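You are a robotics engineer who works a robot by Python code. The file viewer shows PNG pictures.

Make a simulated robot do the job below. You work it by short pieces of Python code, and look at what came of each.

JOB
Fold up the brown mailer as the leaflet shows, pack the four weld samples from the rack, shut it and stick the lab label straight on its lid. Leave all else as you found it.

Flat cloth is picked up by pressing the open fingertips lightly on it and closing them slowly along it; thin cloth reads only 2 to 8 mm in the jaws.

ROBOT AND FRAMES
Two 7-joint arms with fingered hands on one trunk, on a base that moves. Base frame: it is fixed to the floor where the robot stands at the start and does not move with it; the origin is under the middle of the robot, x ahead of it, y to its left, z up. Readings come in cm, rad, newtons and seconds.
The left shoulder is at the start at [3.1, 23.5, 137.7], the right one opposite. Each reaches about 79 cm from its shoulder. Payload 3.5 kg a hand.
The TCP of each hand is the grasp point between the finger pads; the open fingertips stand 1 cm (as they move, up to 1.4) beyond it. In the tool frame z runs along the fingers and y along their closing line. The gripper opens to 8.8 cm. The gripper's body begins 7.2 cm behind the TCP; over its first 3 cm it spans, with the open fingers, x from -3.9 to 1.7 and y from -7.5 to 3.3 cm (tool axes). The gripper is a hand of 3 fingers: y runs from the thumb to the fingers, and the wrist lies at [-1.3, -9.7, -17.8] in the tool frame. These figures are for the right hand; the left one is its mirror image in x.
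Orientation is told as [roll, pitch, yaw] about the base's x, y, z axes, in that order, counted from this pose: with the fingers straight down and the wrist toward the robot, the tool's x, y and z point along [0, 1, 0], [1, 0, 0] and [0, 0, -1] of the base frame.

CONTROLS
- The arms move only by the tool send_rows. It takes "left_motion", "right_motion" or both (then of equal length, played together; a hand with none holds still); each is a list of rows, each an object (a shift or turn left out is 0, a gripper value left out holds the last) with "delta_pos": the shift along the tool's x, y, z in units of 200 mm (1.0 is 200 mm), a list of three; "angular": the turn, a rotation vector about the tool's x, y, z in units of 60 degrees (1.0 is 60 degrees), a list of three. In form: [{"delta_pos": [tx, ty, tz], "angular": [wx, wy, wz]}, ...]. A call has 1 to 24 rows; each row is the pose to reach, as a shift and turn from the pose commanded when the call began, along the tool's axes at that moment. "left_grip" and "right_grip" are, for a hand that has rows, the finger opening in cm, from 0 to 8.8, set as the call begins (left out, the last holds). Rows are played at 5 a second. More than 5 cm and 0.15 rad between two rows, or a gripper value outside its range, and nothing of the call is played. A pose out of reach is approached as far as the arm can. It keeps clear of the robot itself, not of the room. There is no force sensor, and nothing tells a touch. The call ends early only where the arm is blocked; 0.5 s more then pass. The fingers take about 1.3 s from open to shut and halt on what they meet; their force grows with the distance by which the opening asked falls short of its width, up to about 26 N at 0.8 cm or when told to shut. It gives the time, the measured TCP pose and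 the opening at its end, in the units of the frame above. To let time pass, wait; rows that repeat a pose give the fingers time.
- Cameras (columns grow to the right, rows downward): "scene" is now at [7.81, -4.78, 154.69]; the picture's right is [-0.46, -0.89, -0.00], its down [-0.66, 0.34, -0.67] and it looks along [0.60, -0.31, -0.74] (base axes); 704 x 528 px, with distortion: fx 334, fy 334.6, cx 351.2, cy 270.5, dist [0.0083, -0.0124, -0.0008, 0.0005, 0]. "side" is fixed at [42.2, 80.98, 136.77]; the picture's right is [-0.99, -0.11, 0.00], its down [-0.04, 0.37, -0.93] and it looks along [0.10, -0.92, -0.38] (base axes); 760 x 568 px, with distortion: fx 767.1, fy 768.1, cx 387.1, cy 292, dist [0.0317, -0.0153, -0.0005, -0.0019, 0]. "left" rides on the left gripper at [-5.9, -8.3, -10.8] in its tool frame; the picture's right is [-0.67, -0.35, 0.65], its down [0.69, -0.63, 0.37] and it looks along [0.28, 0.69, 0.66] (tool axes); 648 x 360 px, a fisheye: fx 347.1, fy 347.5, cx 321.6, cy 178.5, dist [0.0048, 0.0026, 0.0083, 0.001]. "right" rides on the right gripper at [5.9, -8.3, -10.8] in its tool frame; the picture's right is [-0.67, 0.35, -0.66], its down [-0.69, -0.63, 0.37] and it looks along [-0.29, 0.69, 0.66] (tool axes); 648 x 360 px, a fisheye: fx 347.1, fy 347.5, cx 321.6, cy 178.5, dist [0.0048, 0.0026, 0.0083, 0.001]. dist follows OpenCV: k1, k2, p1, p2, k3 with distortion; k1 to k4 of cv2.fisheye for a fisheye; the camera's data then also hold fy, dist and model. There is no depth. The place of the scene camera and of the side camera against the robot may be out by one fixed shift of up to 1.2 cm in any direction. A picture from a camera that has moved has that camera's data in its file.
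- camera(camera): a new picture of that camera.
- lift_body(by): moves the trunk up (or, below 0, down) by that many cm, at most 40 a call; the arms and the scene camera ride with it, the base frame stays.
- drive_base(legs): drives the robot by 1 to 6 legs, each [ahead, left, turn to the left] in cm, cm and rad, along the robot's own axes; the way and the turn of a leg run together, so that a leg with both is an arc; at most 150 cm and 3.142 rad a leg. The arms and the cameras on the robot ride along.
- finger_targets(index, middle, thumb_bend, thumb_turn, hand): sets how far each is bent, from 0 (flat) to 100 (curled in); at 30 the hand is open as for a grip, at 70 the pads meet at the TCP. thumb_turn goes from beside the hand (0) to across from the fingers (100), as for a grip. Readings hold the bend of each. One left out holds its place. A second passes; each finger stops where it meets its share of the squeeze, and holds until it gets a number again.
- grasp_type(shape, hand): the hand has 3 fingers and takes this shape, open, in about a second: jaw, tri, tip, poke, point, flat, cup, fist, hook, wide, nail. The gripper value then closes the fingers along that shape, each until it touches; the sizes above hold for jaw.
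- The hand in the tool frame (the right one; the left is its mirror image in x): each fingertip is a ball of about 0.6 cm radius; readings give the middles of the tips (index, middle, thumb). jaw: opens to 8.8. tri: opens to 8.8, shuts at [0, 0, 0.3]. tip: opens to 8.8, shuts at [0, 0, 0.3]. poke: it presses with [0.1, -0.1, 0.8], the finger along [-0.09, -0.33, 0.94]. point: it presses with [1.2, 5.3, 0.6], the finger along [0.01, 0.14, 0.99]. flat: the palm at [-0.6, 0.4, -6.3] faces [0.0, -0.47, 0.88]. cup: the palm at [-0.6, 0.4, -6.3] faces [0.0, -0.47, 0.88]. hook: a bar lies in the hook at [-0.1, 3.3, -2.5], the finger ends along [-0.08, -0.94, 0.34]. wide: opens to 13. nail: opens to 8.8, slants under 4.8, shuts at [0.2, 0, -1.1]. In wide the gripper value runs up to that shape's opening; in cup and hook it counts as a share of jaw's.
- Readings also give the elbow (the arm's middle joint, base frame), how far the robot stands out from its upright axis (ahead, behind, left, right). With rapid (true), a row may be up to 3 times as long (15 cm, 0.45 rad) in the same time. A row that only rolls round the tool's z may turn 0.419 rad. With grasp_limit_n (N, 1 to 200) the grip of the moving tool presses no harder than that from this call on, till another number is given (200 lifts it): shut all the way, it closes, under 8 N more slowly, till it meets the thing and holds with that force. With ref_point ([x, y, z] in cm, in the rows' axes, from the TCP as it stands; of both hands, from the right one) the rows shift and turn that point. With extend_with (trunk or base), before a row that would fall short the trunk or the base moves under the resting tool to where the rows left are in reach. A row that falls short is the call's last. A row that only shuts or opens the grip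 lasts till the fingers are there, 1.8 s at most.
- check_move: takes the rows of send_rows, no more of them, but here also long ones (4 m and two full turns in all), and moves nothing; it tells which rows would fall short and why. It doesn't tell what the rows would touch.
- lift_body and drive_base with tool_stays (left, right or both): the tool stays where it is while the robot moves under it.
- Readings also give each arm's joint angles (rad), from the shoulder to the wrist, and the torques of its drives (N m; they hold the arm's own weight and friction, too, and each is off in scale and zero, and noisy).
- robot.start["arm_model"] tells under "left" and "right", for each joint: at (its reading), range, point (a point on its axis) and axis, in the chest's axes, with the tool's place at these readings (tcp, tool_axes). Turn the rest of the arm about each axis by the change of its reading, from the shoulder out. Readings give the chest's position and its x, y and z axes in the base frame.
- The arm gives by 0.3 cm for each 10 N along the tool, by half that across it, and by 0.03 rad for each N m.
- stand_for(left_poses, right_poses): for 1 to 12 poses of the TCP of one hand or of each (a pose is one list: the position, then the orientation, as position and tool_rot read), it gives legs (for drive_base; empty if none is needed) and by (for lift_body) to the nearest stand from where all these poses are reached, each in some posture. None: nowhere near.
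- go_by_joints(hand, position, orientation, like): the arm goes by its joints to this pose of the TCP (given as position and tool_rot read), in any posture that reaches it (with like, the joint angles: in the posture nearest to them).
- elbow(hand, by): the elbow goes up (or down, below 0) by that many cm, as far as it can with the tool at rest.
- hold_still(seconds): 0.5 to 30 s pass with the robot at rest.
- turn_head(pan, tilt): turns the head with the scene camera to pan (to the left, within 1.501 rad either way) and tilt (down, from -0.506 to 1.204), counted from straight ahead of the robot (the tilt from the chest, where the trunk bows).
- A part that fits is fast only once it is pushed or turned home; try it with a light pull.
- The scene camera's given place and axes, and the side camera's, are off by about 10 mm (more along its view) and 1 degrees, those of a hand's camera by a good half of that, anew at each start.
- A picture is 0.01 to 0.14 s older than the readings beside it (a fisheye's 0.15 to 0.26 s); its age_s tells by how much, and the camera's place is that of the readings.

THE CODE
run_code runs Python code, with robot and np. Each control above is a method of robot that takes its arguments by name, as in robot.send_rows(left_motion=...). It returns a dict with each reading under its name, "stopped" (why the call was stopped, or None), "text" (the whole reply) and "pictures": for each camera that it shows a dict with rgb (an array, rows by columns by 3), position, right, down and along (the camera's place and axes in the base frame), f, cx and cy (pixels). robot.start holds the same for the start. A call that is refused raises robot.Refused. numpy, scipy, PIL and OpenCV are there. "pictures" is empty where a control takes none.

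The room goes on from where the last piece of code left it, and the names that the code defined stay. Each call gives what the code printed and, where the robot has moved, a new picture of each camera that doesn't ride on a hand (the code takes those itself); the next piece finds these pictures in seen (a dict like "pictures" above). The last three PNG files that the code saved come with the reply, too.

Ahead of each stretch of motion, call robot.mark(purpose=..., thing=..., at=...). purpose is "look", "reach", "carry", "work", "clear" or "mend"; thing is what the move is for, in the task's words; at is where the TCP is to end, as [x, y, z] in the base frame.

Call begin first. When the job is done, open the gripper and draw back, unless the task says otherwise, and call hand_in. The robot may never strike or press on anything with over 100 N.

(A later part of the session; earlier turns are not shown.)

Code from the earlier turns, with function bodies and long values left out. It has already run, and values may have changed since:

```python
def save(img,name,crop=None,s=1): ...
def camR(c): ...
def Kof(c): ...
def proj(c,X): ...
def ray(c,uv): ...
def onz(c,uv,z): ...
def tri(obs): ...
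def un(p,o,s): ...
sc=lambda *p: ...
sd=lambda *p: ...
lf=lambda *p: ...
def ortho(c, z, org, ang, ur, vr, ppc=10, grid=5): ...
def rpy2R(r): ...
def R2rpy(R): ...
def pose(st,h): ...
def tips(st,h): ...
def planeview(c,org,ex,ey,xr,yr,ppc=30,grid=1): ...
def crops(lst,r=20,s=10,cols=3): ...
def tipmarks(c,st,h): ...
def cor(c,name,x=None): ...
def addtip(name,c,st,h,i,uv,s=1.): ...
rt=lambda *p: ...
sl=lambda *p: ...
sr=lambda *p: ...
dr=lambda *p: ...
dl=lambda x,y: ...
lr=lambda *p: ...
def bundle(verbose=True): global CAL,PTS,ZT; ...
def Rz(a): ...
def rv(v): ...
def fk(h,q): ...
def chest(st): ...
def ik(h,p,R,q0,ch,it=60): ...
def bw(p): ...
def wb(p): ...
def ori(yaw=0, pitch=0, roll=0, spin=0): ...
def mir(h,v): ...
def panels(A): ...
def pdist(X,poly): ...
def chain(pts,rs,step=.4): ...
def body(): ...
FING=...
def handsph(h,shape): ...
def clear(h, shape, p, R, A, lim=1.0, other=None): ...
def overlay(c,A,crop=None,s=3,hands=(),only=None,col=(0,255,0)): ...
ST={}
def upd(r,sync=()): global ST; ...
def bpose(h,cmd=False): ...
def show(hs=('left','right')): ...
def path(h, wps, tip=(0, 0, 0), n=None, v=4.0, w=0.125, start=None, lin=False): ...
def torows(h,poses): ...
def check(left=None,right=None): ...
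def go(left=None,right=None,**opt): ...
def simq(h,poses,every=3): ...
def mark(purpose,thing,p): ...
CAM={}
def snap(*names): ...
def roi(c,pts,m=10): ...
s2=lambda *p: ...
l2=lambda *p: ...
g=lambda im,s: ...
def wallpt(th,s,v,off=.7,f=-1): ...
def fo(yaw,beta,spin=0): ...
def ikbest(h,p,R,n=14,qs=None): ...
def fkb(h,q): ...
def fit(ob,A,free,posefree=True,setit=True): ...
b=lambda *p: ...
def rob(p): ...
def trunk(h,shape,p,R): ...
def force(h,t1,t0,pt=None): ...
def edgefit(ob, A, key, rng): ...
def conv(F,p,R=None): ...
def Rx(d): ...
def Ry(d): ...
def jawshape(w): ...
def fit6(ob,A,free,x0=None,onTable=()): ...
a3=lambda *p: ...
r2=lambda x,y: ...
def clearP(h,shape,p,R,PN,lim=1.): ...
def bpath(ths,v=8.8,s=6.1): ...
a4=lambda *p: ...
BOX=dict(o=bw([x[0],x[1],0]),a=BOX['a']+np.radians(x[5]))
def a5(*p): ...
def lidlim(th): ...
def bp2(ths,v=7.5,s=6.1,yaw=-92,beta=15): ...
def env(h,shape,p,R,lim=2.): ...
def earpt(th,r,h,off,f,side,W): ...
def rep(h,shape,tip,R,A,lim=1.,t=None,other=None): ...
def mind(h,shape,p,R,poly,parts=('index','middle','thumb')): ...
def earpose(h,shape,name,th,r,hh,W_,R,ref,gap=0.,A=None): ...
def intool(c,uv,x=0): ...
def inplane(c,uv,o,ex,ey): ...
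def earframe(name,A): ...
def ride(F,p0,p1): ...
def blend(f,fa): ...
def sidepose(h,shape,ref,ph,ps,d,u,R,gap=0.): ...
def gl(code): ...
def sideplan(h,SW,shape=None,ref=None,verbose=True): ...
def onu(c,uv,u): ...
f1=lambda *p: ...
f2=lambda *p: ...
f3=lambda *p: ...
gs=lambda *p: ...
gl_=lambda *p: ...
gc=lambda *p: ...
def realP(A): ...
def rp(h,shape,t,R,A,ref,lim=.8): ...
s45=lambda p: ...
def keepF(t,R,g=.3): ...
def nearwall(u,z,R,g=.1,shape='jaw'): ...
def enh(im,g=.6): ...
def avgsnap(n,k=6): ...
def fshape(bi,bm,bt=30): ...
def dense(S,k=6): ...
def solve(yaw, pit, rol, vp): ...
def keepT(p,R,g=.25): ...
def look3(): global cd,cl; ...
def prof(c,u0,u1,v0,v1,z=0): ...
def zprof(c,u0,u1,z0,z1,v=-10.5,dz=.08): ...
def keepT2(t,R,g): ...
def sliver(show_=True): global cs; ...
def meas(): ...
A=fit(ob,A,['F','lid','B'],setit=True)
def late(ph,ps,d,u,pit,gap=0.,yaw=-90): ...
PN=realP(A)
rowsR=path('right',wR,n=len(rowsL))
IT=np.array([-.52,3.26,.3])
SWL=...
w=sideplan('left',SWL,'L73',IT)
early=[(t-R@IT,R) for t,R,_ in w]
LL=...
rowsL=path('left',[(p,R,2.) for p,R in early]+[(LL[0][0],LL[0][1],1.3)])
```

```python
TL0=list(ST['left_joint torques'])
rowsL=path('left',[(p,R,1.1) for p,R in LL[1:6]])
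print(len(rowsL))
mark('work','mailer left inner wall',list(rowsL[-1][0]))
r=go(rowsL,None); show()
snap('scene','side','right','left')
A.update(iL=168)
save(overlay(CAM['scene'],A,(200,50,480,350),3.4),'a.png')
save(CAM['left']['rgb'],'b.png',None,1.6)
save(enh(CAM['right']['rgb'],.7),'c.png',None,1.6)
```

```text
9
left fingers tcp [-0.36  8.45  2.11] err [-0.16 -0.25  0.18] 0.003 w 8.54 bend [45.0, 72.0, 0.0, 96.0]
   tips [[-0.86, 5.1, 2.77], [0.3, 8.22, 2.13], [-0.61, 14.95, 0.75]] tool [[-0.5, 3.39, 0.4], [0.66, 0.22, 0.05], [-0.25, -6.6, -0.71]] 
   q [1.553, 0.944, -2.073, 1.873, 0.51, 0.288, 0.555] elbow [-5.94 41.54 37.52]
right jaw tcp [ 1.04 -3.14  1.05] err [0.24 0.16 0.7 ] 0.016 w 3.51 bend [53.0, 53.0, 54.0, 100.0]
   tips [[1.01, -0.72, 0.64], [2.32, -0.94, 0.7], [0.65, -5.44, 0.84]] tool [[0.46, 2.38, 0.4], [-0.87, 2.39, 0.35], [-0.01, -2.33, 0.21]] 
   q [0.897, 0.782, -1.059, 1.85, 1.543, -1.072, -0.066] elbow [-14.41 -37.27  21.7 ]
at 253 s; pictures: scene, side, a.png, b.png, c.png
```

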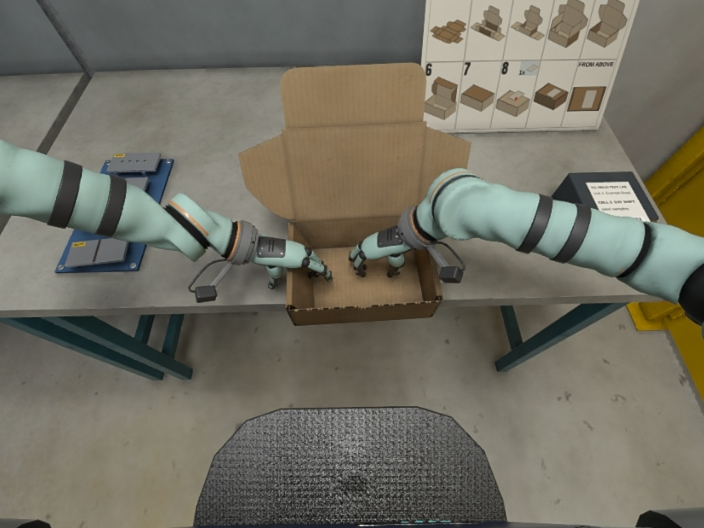

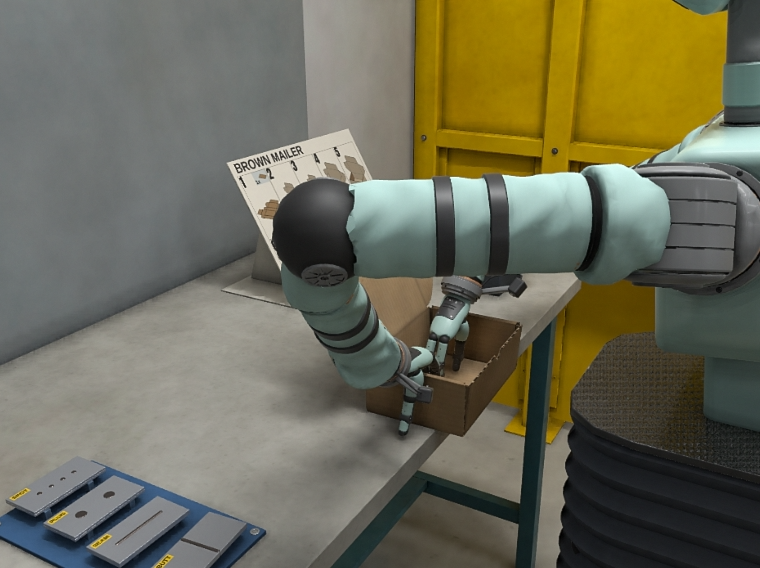

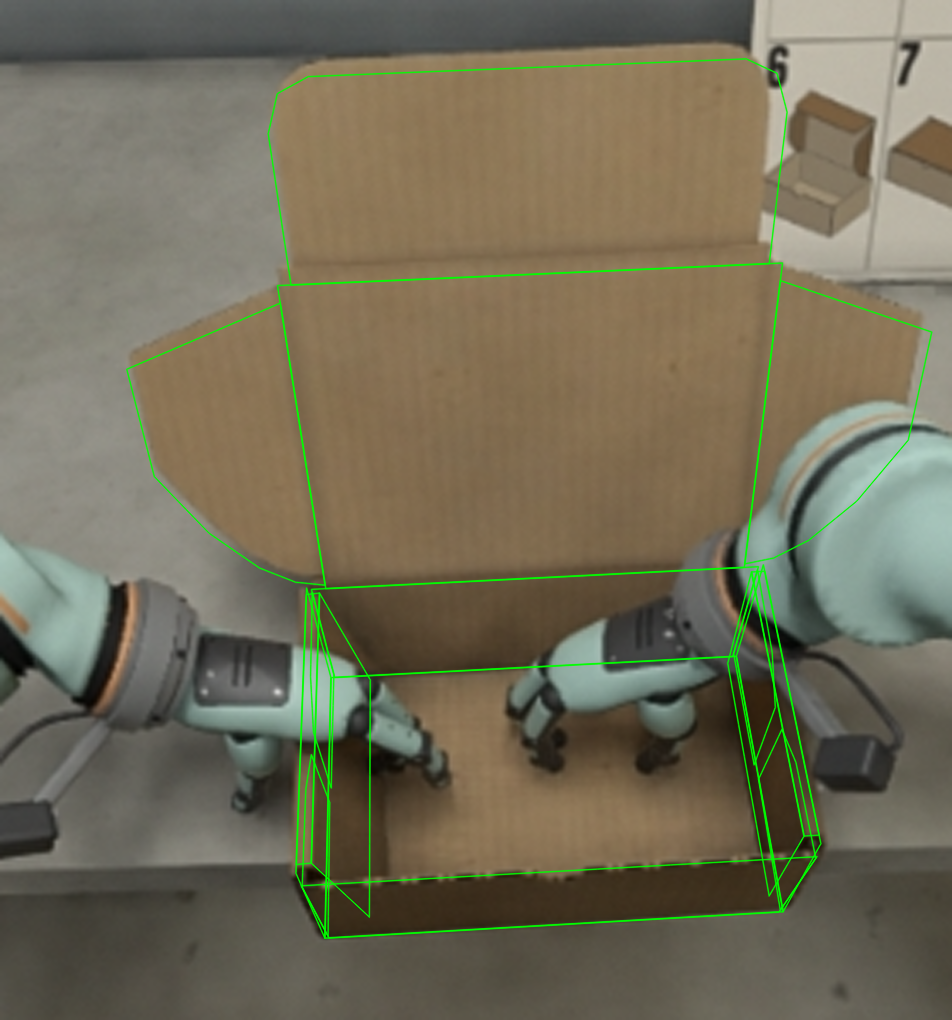

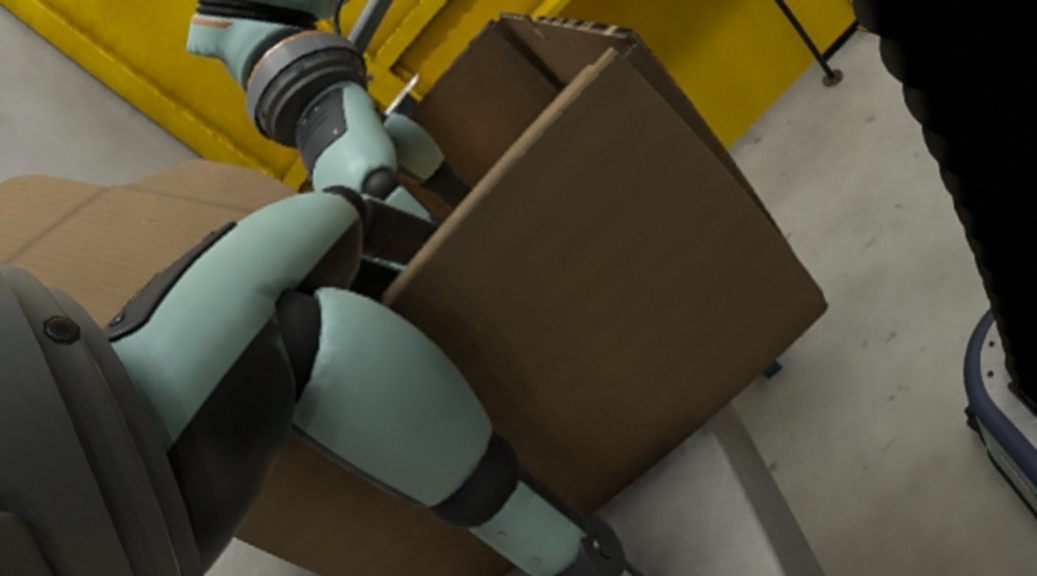

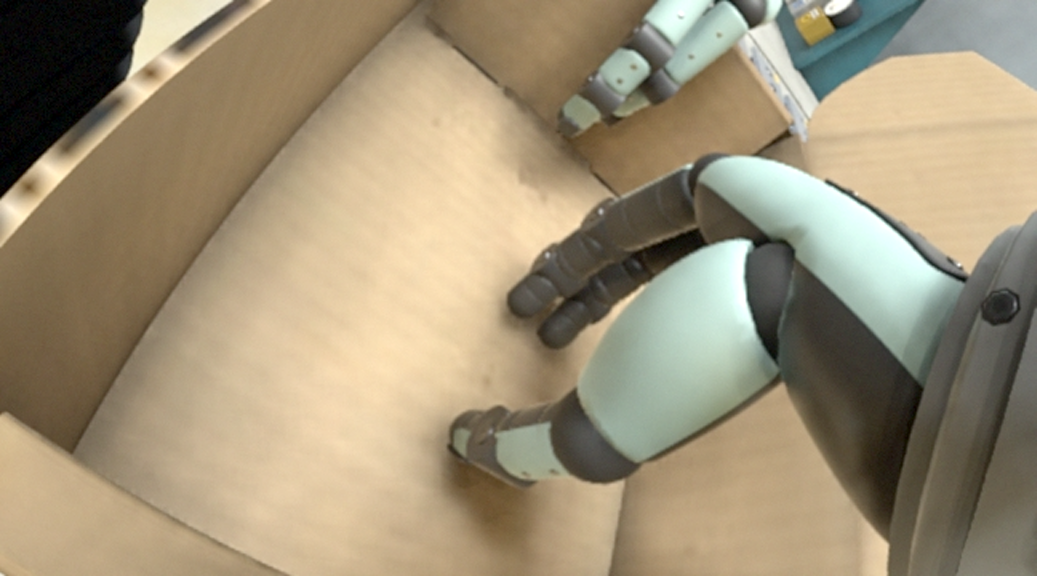

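```python
TL1=list(ST['left_joint torques'])
rowsL=path('left',[(np.array([-.2,9.6,1.9]),ori(-90,-13,0),.5),(np.array([-.2,10.4,1.85]),ori(-90,-10,0),.4)])
print(len(rowsL))
r=go(rowsL,None); show(); print('F',force('left',ST['left_joint torques'],TL1).round(1))
avgsnap('scene',4); snap('side','right','left')
save(enh(CAM['scene']['rgb'],.7),'a.png',(260,200,380,335),7)
save(enh(CAM['left']['rgb'],.7),'b.png',None,1.6)
save(enh(CAM['right']['rgb'],.7),'c.png',(230,0,530,170),3.4)
```

```text
4
left fingers tcp [-0.31  9.92  2.33] err [-0.11 -0.48  0.48] 0.011 w 8.52 bend [45.0, 62.0, 0.0, 99.0]
   tips [[-0.83, 6.52, 2.55], [0.46, 8.5, 2.08], [-0.49, 16.52, 1.77]] tool [[-0.5, 3.39, 0.4], [0.78, 1.35, 0.51], [-0.2, -6.59, -0.65]] 
   q [1.686, 0.918, -2.19, 1.913, 0.529, 0.208, 0.641] elbow [-5.52 40.25 40.45]
right jaw tcp [ 1.02 -3.14  1.  ] err [0.22 0.16 0.65] 0.016 w 3.71 bend [53.0, 53.0, 54.0, 100.0]
   tips [[0.98, -0.56, 0.72], [2.31, -0.86, 0.71], [0.63, -5.44, 0.79]] tool [[0.49, 2.54, 0.28], [-0.88, 2.47, 0.28], [-0.01, -2.33, 0.21]] 
   q [0.897, 0.78, -1.061, 1.85, 1.539, -1.07, -0.066] elbow [-14.41 -37.27  21.7 ]
F [ 2.7 -9.7  5.4]
at 254 s; pictures: scene, side, a.png, b.png, c.png
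```

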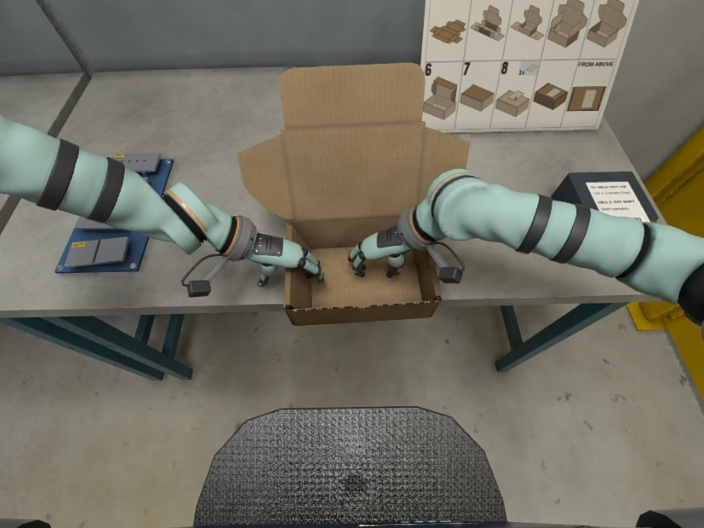

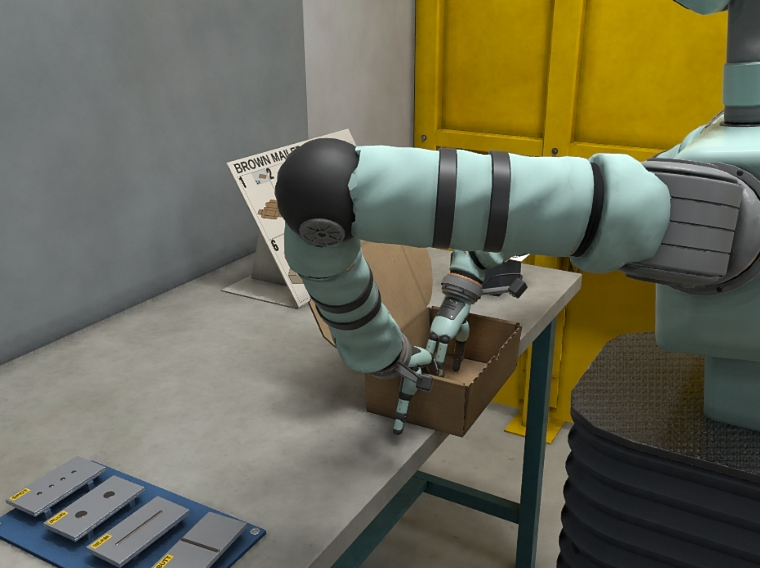

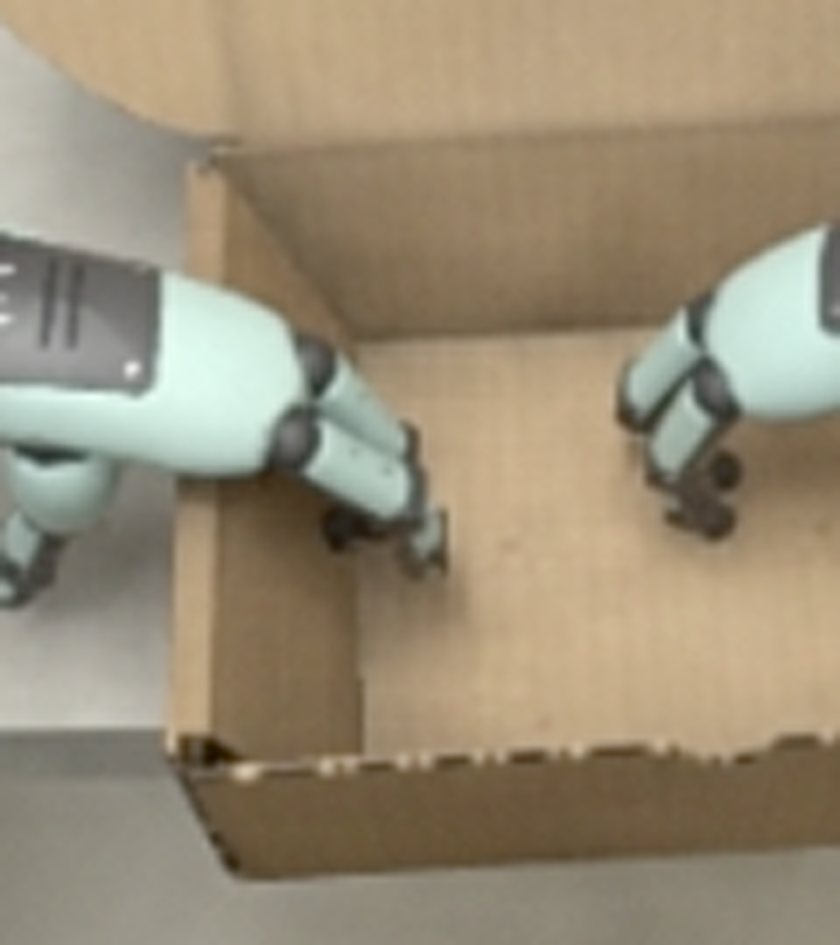

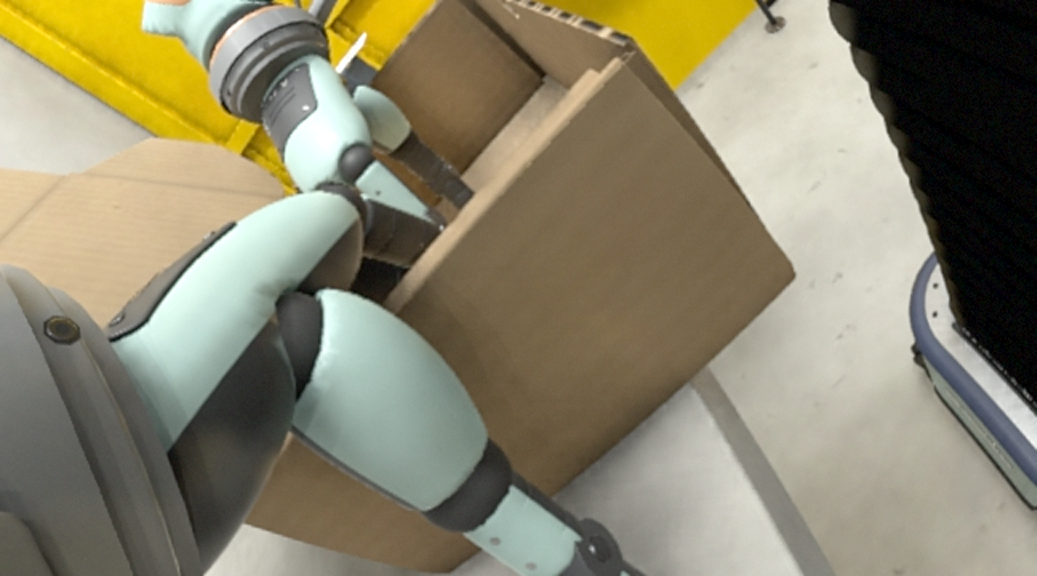

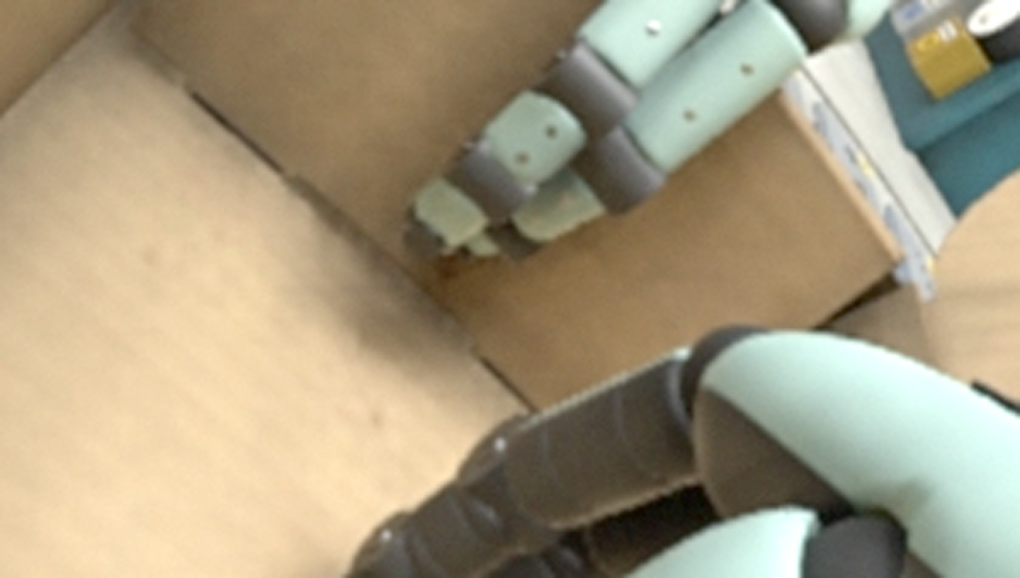

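```python
c=CAM['scene']
def bz(c,uv,z):
    return wb(onz(c,uv,BOX['o'][2]+z))
U=lambda p:un(p,(260,200),7)
for n,p,z in [('rim out front',(168,745),7.8),('rim in front',(208,740),8.0),('rim out back',(190,165),7.8),('rim in back',(222,170),8.0),('foot tab',(364,700),0.),('foot mid',(357,600),.3),('foot back',(355,340),.3),('F bottom L',(232,878),-.2),('F top L',(185,770),7.7),('B top L',(215,150),7.7)]:
    print(n,bz(c,U(p),z).round(2))
save(overlay(c,A,(260,200,460,335),5),'a.png')
save(overlay(CAM['left'],A,(200,0,560,300),3),'b.png')
save(overlay(CAM['right'],A,(230,0,530,170),3.4),'c.png')
```

```text
rim out front [[-7.36 11.58  7.8 ]]
rim in front [[-7.38 10.72  8.  ]]
rim out back [[ 7.5  11.63  7.8 ]]
rim in back [[ 7.15 10.83  8.  ]]
foot tab [[-3.06  8.38  0.  ]]
foot mid [[-0.46  8.52  0.3 ]]
foot back [[7.23 8.57 0.3 ]]
F bottom L [[-7.37 11.53 -0.2 ]]
F top L [[-7.89 11.23  7.7 ]]
B top L [[ 7.99 11.07  7.7 ]]
at 254 s; pictures: a.png, b.png, c.png
```

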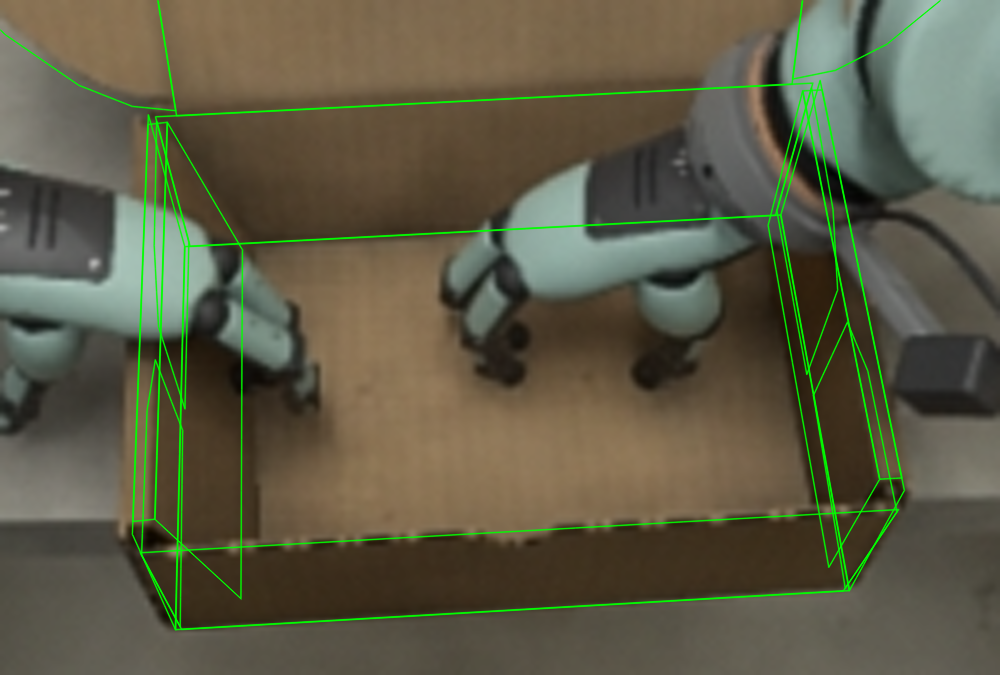

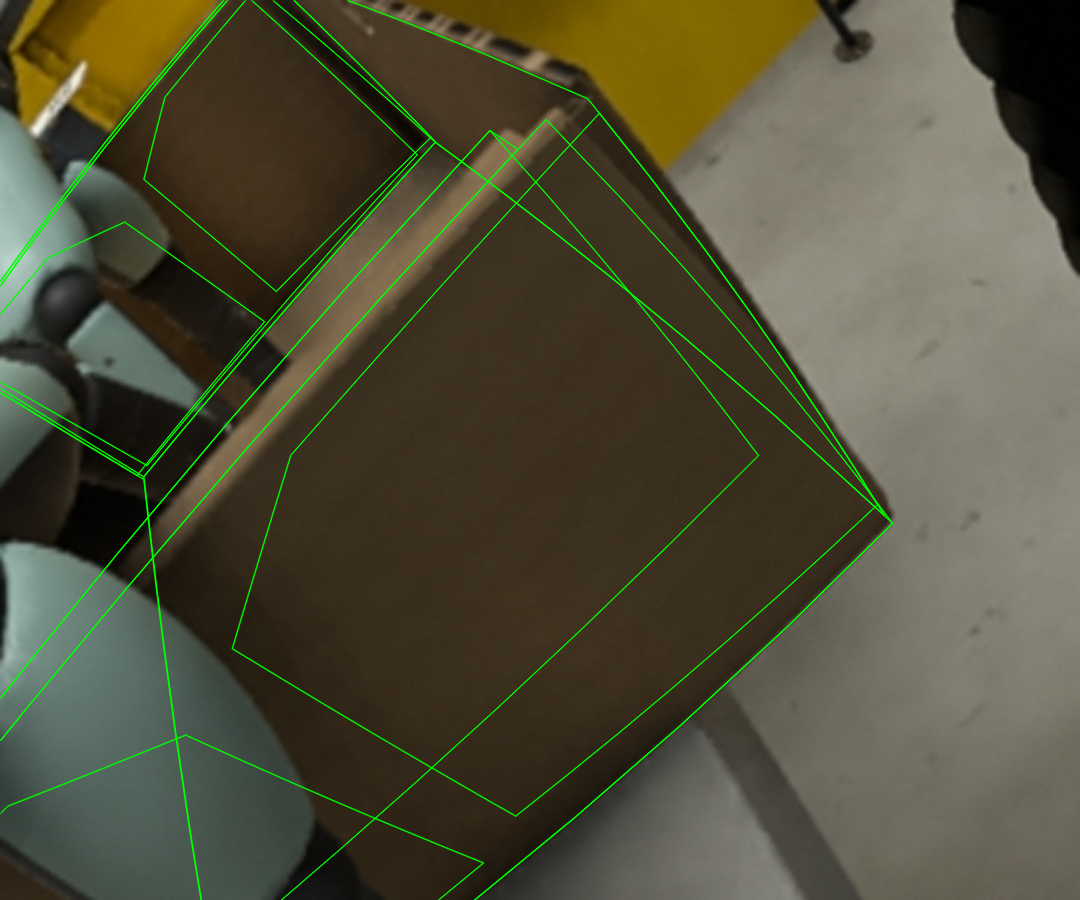

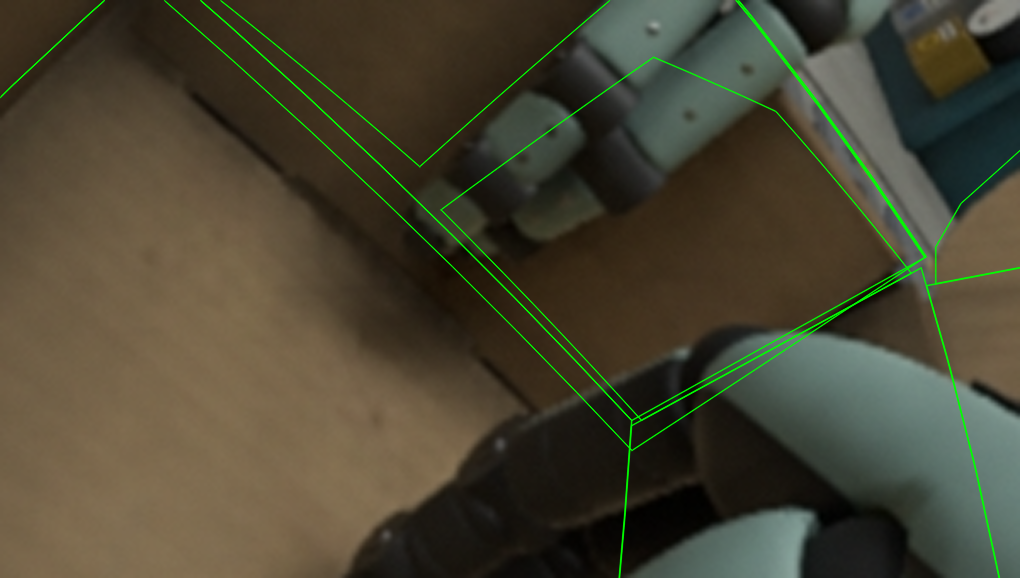

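```python
rowsL=path('left',[(np.array([-.2,10.45,3.1]),ori(-90,-10,0),.35)])
print(len(rowsL))
r=go(rowsL,None); show(); print('F',force('left',ST['left_joint torques'],TL1).round(1))
def lookL():
    avgsnap('scene',4); snap('right','left')
    save(enh(CAM['scene']['rgb'],.7),'a.png',(260,200,380,335),7)
    save(enh(CAM['left']['rgb'],.7),'b.png',(200,0,560,300),2.6)
    save(enh(CAM['right']['rgb'],.7),'c.png',(230,0,530,170),3.4)
lookL()
```

```text
4
left fingers tcp [-0.35 10.05  3.19] err [-0.15 -0.4   0.09] 0.008 w 8.52 bend [45.0, 65.0, 0.0, 99.0]
   tips [[-0.87, 6.64, 3.38], [0.42, 8.91, 2.89], [-0.52, 16.65, 2.68]] tool [[-0.5, 3.39, 0.4], [0.78, 1.06, 0.5], [-0.2, -6.59, -0.65]] 
   q [1.724, 0.925, -2.211, 1.932, 0.532, 0.208, 0.656] elbow [-5.51 40.18 41.33]
right jaw tcp [ 0.91 -3.09  0.97] err [0.11 0.21 0.62] 0.014 w 3.47 bend [51.0, 54.0, 56.0, 100.0]
   tips [[0.94, -0.46, 0.61], [2.22, -0.89, 0.64], [0.52, -5.4, 0.65]] tool [[0.44, 2.59, 0.35], [-0.9, 2.39, 0.32], [-0.02, -2.35, 0.33]] 
   q [0.899, 0.782, -1.061, 1.85, 1.543, -1.073, -0.063] elbow [-14.41 -37.27  21.7 ]
F [ 0.3 -3.2 -3.1]
at 255 s; pictures: scene, side, a.png, b.png, c.png
```

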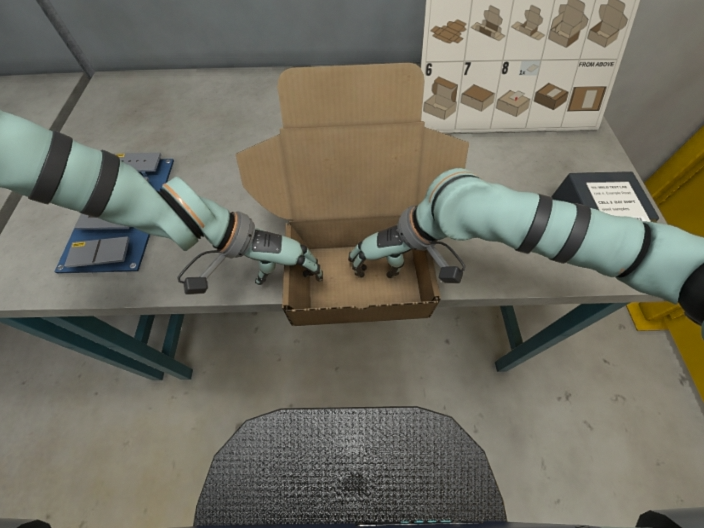

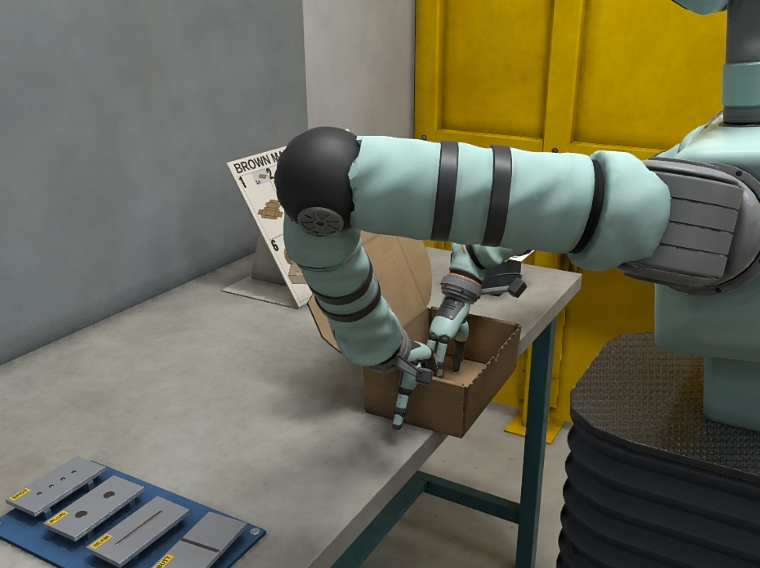

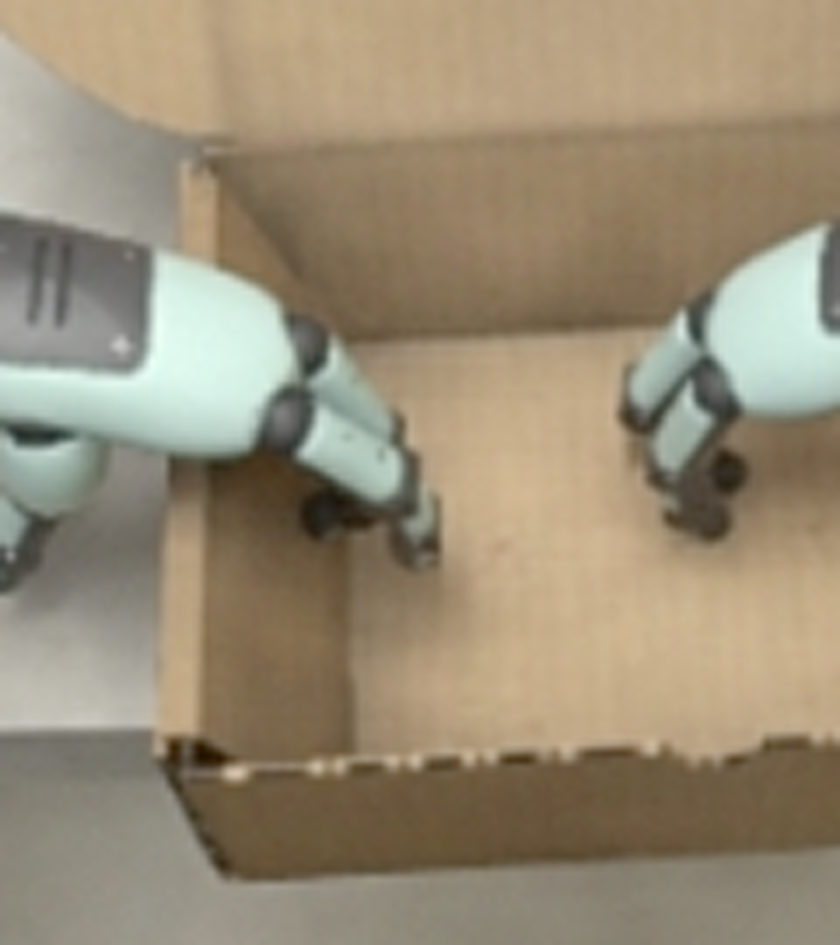

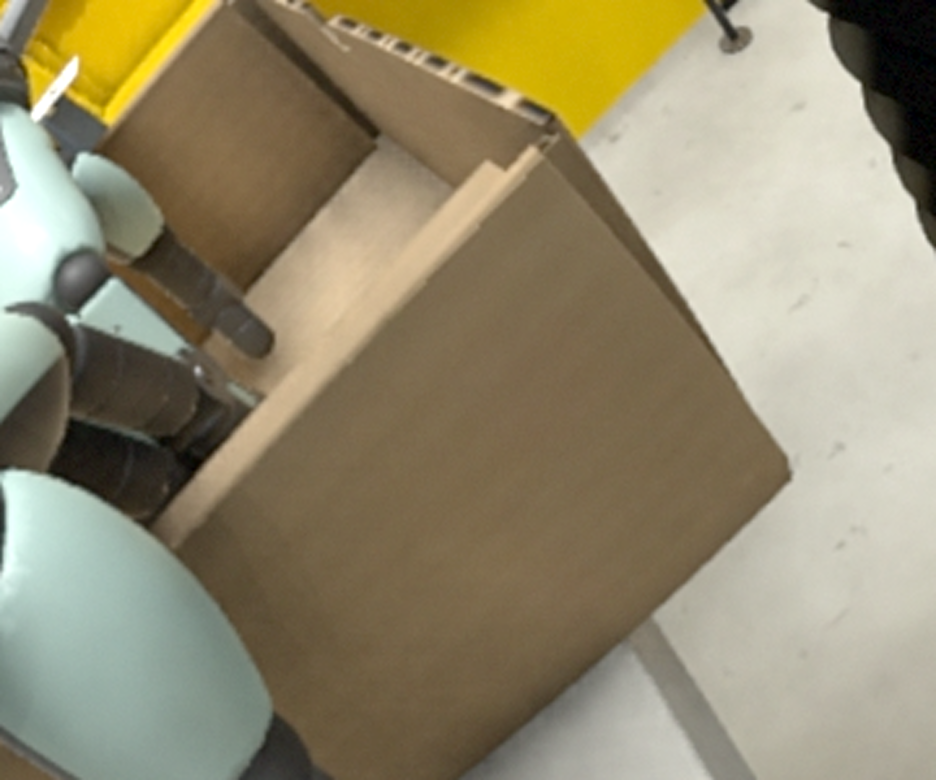

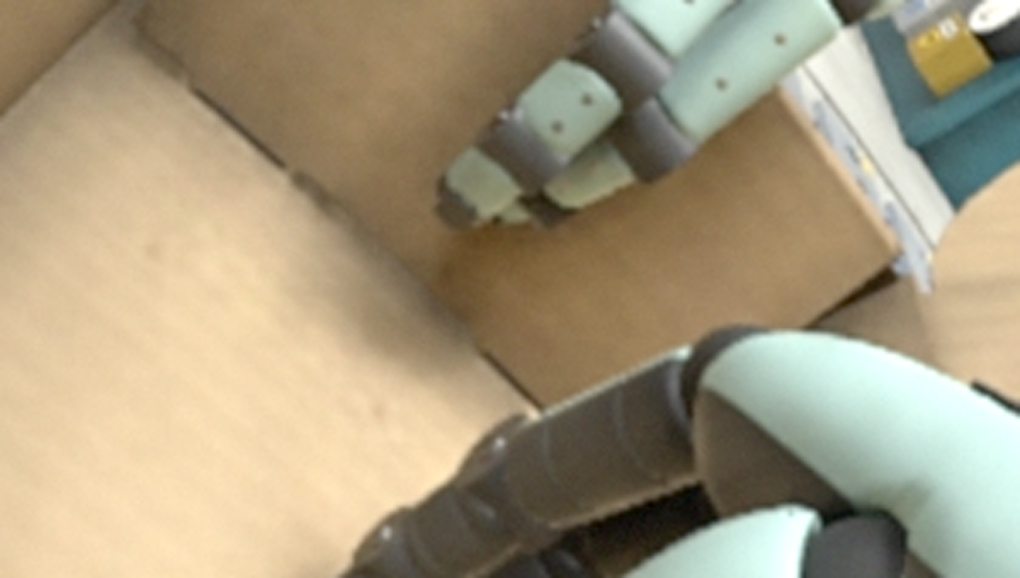

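```python
rowsL=path('left',[(np.array([-.2,10.9,1.85]),ori(-90,-3,0),.3)],n=5)
mark('work','mailer left inner wall',list(rowsL[-1][0]))
r=go(rowsL,None,left_grip=3.8); show(('left',)); TL2=list(ST['left_joint torques'])
r=go([rowsL[-1]],None,left_grip=0,grasp_limit_n=200); show(); print(r['text'][:300]); print('F',force('left',ST['left_joint torques'],TL2).round(1))
lookL()
```

```text
left wide tcp [-0.35 10.7   2.01] err [-0.15 -0.2   0.16] 0.003 w 4.1 bend [52.0, 50.0, 53.0, 100.0]
   tips [[-0.86, 8.08, 1.73], [0.58, 7.78, 1.97], [-0.37, 13.3, 1.53]] tool [[-0.52, 2.6, 0.42], [0.92, 2.92, 0.2], [-0.02, -2.62, 0.34]] 
   q [1.801, 0.843, -2.293, 1.927, 0.571, 0.133, 0.731] elbow [-4.61 37.18 42.94]
left wide tcp [-0.28 11.11  1.77] err [-0.08  0.21 -0.08] 0.004 w 1.95 bend [66.0, 63.0, 65.0, 100.0]
   tips [[-0.86, 9.84, 1.73], [0.63, 9.6, 1.75], [-0.44, 11.61, 1.68]] tool [[-0.59, 1.27, 0.11], [0.9, 1.51, 0.1], [-0.16, -0.5, 0.06]] 
   q [1.798, 0.843, -2.297, 1.925, 0.569, 0.134, 0.73] elbow [-4.65 37.65 42.94]
right jaw tcp [ 0.98 -3.1   0.95] err [0.18 0.2  0.6 ] 0.009 w 3.49 bend [54.0, 57.0, 54.0, 100.0]
   tips [[0.9, -0.67, 0.72], [2.31, -1.32, 0.7], [0.69, -5.52, 0.64]] tool [[0.5, 2.38, 0.21], [-1.0, 1.99, 0.23], [-0.13, -2.43, 0.33]] 
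   q [0.899, 0.784, -1.061, 1.852, 1.541, -1.075, -0.065] elbow [-14.26 -37.36  21.86]
clock: 258.6
left_position: [47.76, -12.59, 82.09]
left_tool_rot: [0.001, -0.052, -1.932]
left_gripper_width: 1.95
left_shape: wide
left_bend: [66.0, 63.0, 65.0, 100.0]
left_fingertips: [[-0.59, 1.27, 0.11], [0.9, 1.51, 0.1], [-0.16, -0.5, 0.06]]
left_joint angles: [1.798, 0.843, -2.297, 1.925, 0.56
F [-0.8  8.5 -5. ]
at 259 s; pictures: scene, side, a.png, b.png, c.png
```

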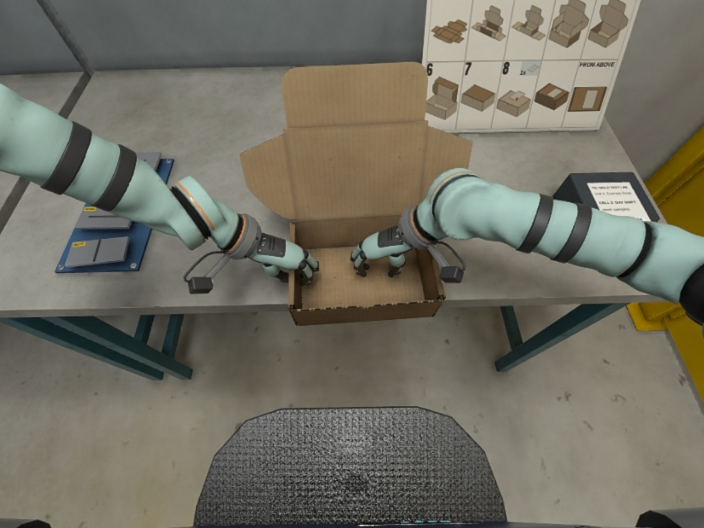

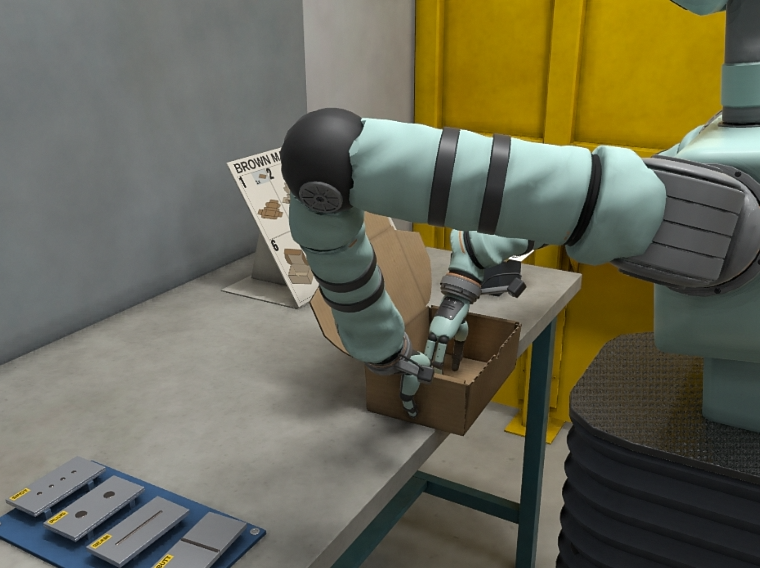

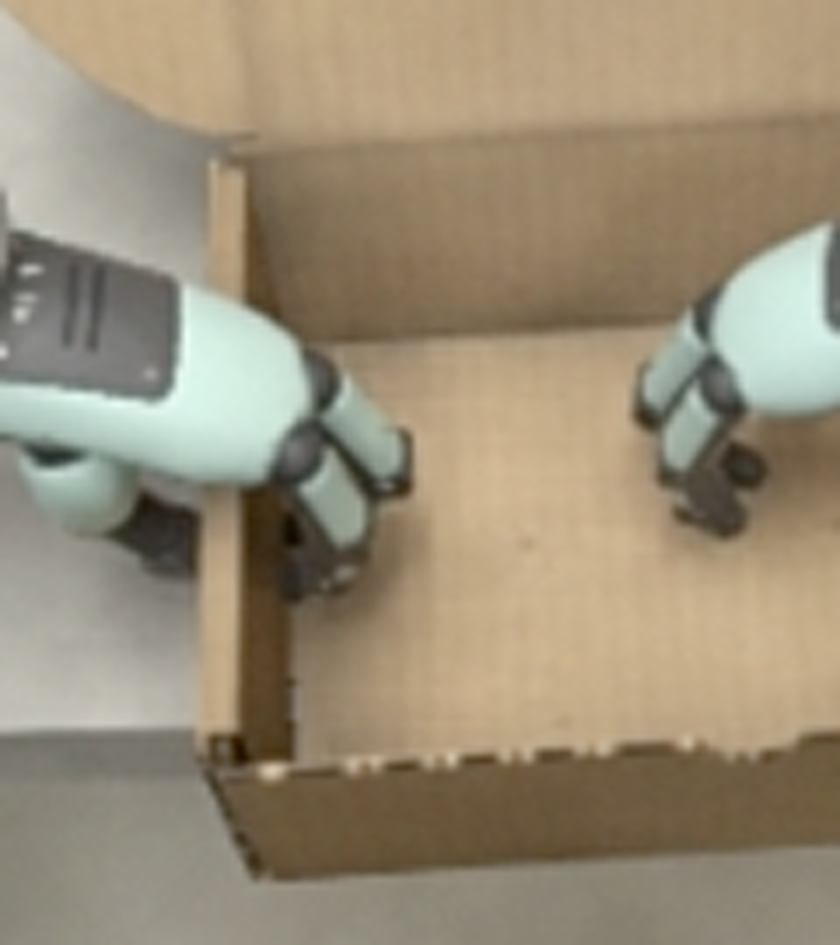

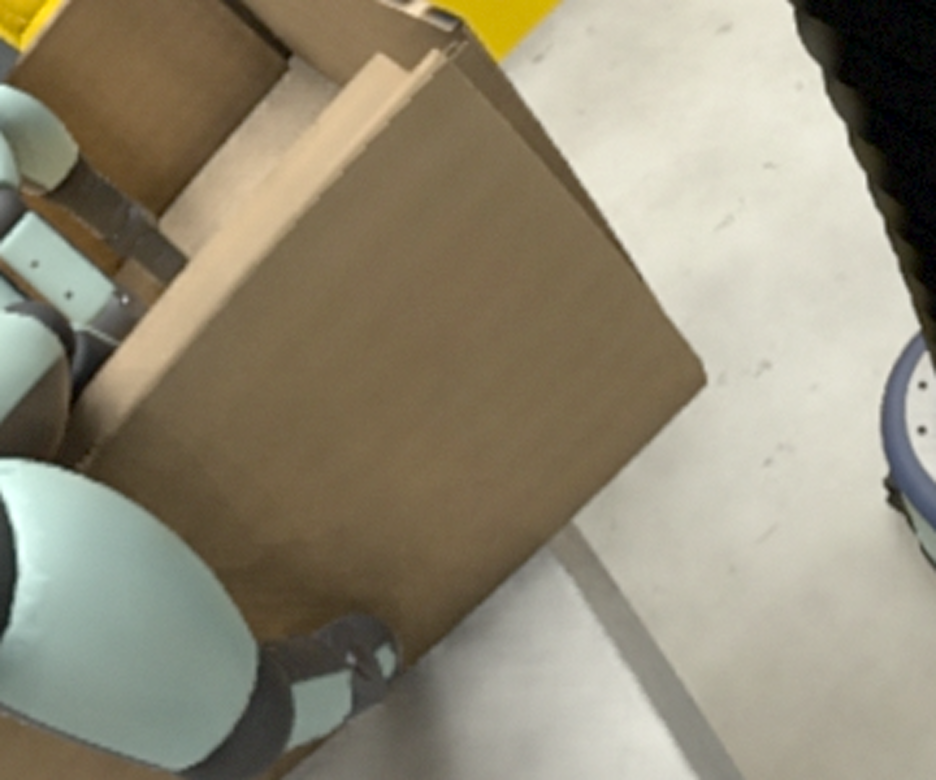

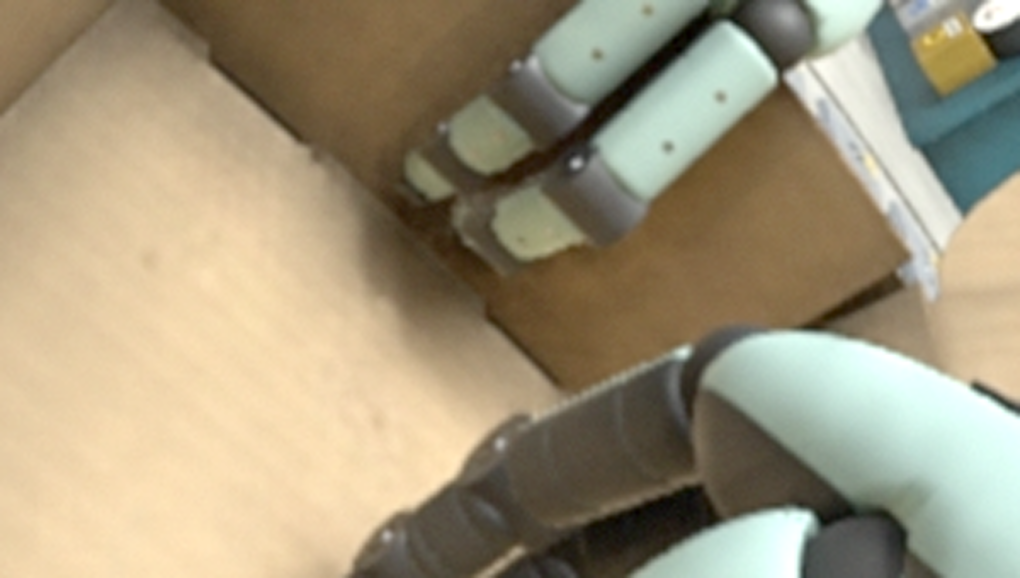

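```python
c=CAM['scene']
for n,p,z in [('rim out front',(203,745),7.8),('rim in front',(238,735),8.1),('rim out back',(210,165),7.8),('rim in back',(246,170),8.1),('foot tab',(295,700),0.),('foot mid',(289,650),.3),('foot back',(289,340),.3),('F bottom L',(257,878),-.2),('F top L',(205,768),7.7),('B top L',(232,150),7.7)]:
    print(n,bz(c,U(p),z).round(2))
A.update(iL=180)
save(overlay(c,A,(260,200,460,335),5),'a.png')
save(enh(c['rgb'],.7),'b.png',(270,205,460,335),5.5)
print(ST['left_joint torques'],TL2,TL1)
```

```text
rim out front [[-7.34 11.06  7.8 ]]
rim in front [[-7.29 10.29  8.1 ]]
rim out back [[ 7.5  11.36  7.8 ]]
rim in back [[ 7.07 10.46  8.1 ]]
foot tab [[-2.91 10.26  0.  ]]
foot mid [[-1.69 10.38  0.3 ]]
foot back [[ 7.37 10.51  0.3 ]]
F bottom L [[-7.35 11.13 -0.2 ]]
F top L [[-7.81 11.02  7.7 ]]
B top L [[ 7.99 10.87  7.7 ]]
[14.56, 2.45, 7.2, 0.45, 0.07, 1.55, 0.03] [11.37, 4.14, 2.73, -0.13, -0.09, 0.1, -0.06] [10.73, 4.82, 1.66, -0.92, -0.22, -0.41, 0.0]
at 259 s; pictures: a.png, b.png
```

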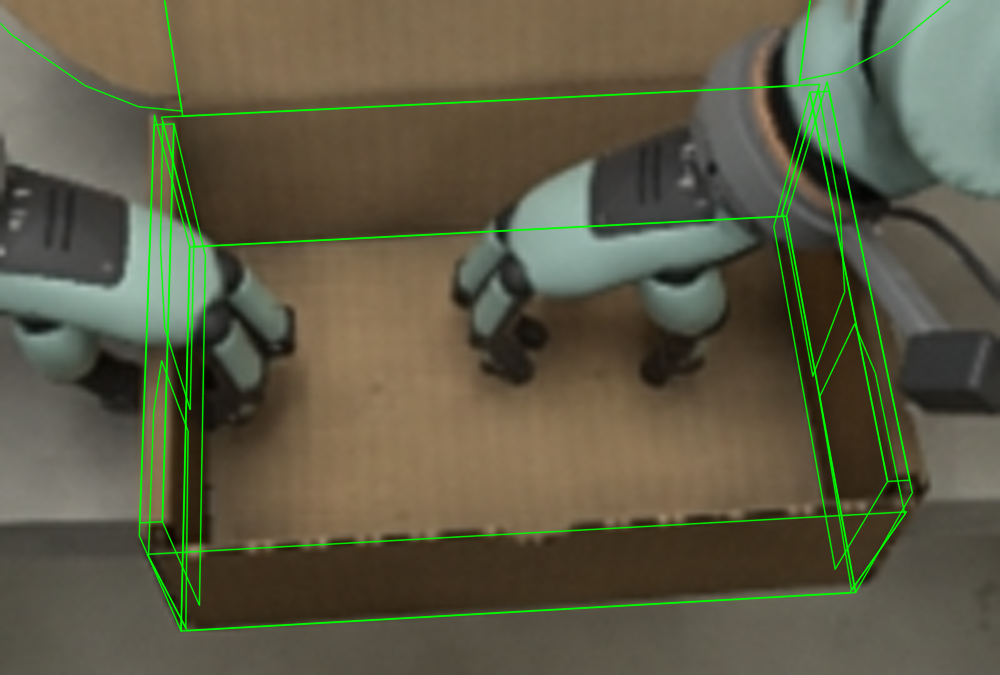

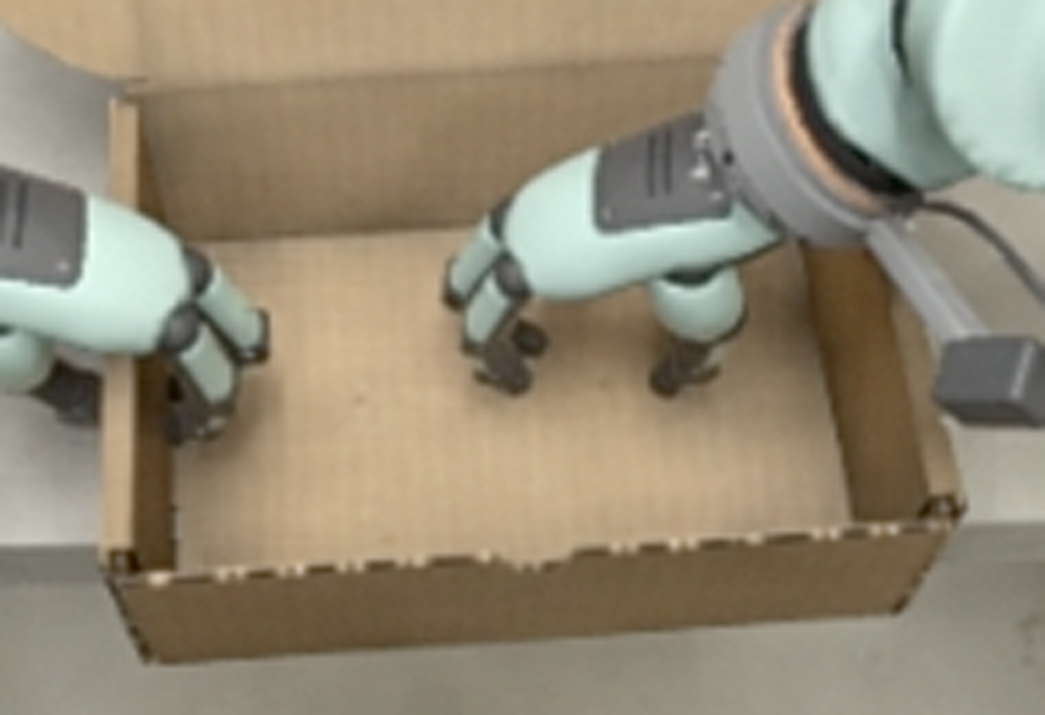

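```python
rowsL=path('left',[(np.array([-.2,10.95,.45]),ori(-90,-3,0),.3)],n=5)
r=go(rowsL,None); show(); print('F',force('left',ST['left_joint torques'],TL2).round(1))
lookL()
```

```text
left wide tcp [-0.33 11.05  1.62] err [-0.13  0.1   1.17] 0.006 w 1.41 bend [67.0, 67.0, 68.0, 100.0]
   tips [[-0.83, 9.75, 1.48], [0.7, 9.92, 1.67], [-0.44, 11.43, 1.65]] tool [[-0.51, 1.29, 0.21], [1.02, 1.14, 0.01], [-0.11, -0.38, -0.05]] 
   q [1.787, 0.838, -2.293, 1.911, 0.567, 0.141, 0.726] elbow [-4.18 37.33 42.23]
right jaw tcp [ 0.97 -3.11  0.97] err [0.17 0.19 0.62] 0.012 w 3.63 bend [54.0, 53.0, 54.0, 100.0]
   tips [[0.91, -0.68, 0.74], [2.28, -0.89, 0.64], [0.56, -5.51, 0.82]] tool [[0.5, 2.38, 0.21], [-0.89, 2.42, 0.32], [-0.02, -2.44, 0.17]] 
   q [0.897, 0.782, -1.059, 1.843, 1.539, -1.07, -0.068] elbow [-14.48 -37.31  21.81]
F [-0.7 11.1 26.8]
at 260 s; pictures: scene, side, a.png, b.png, c.png
```

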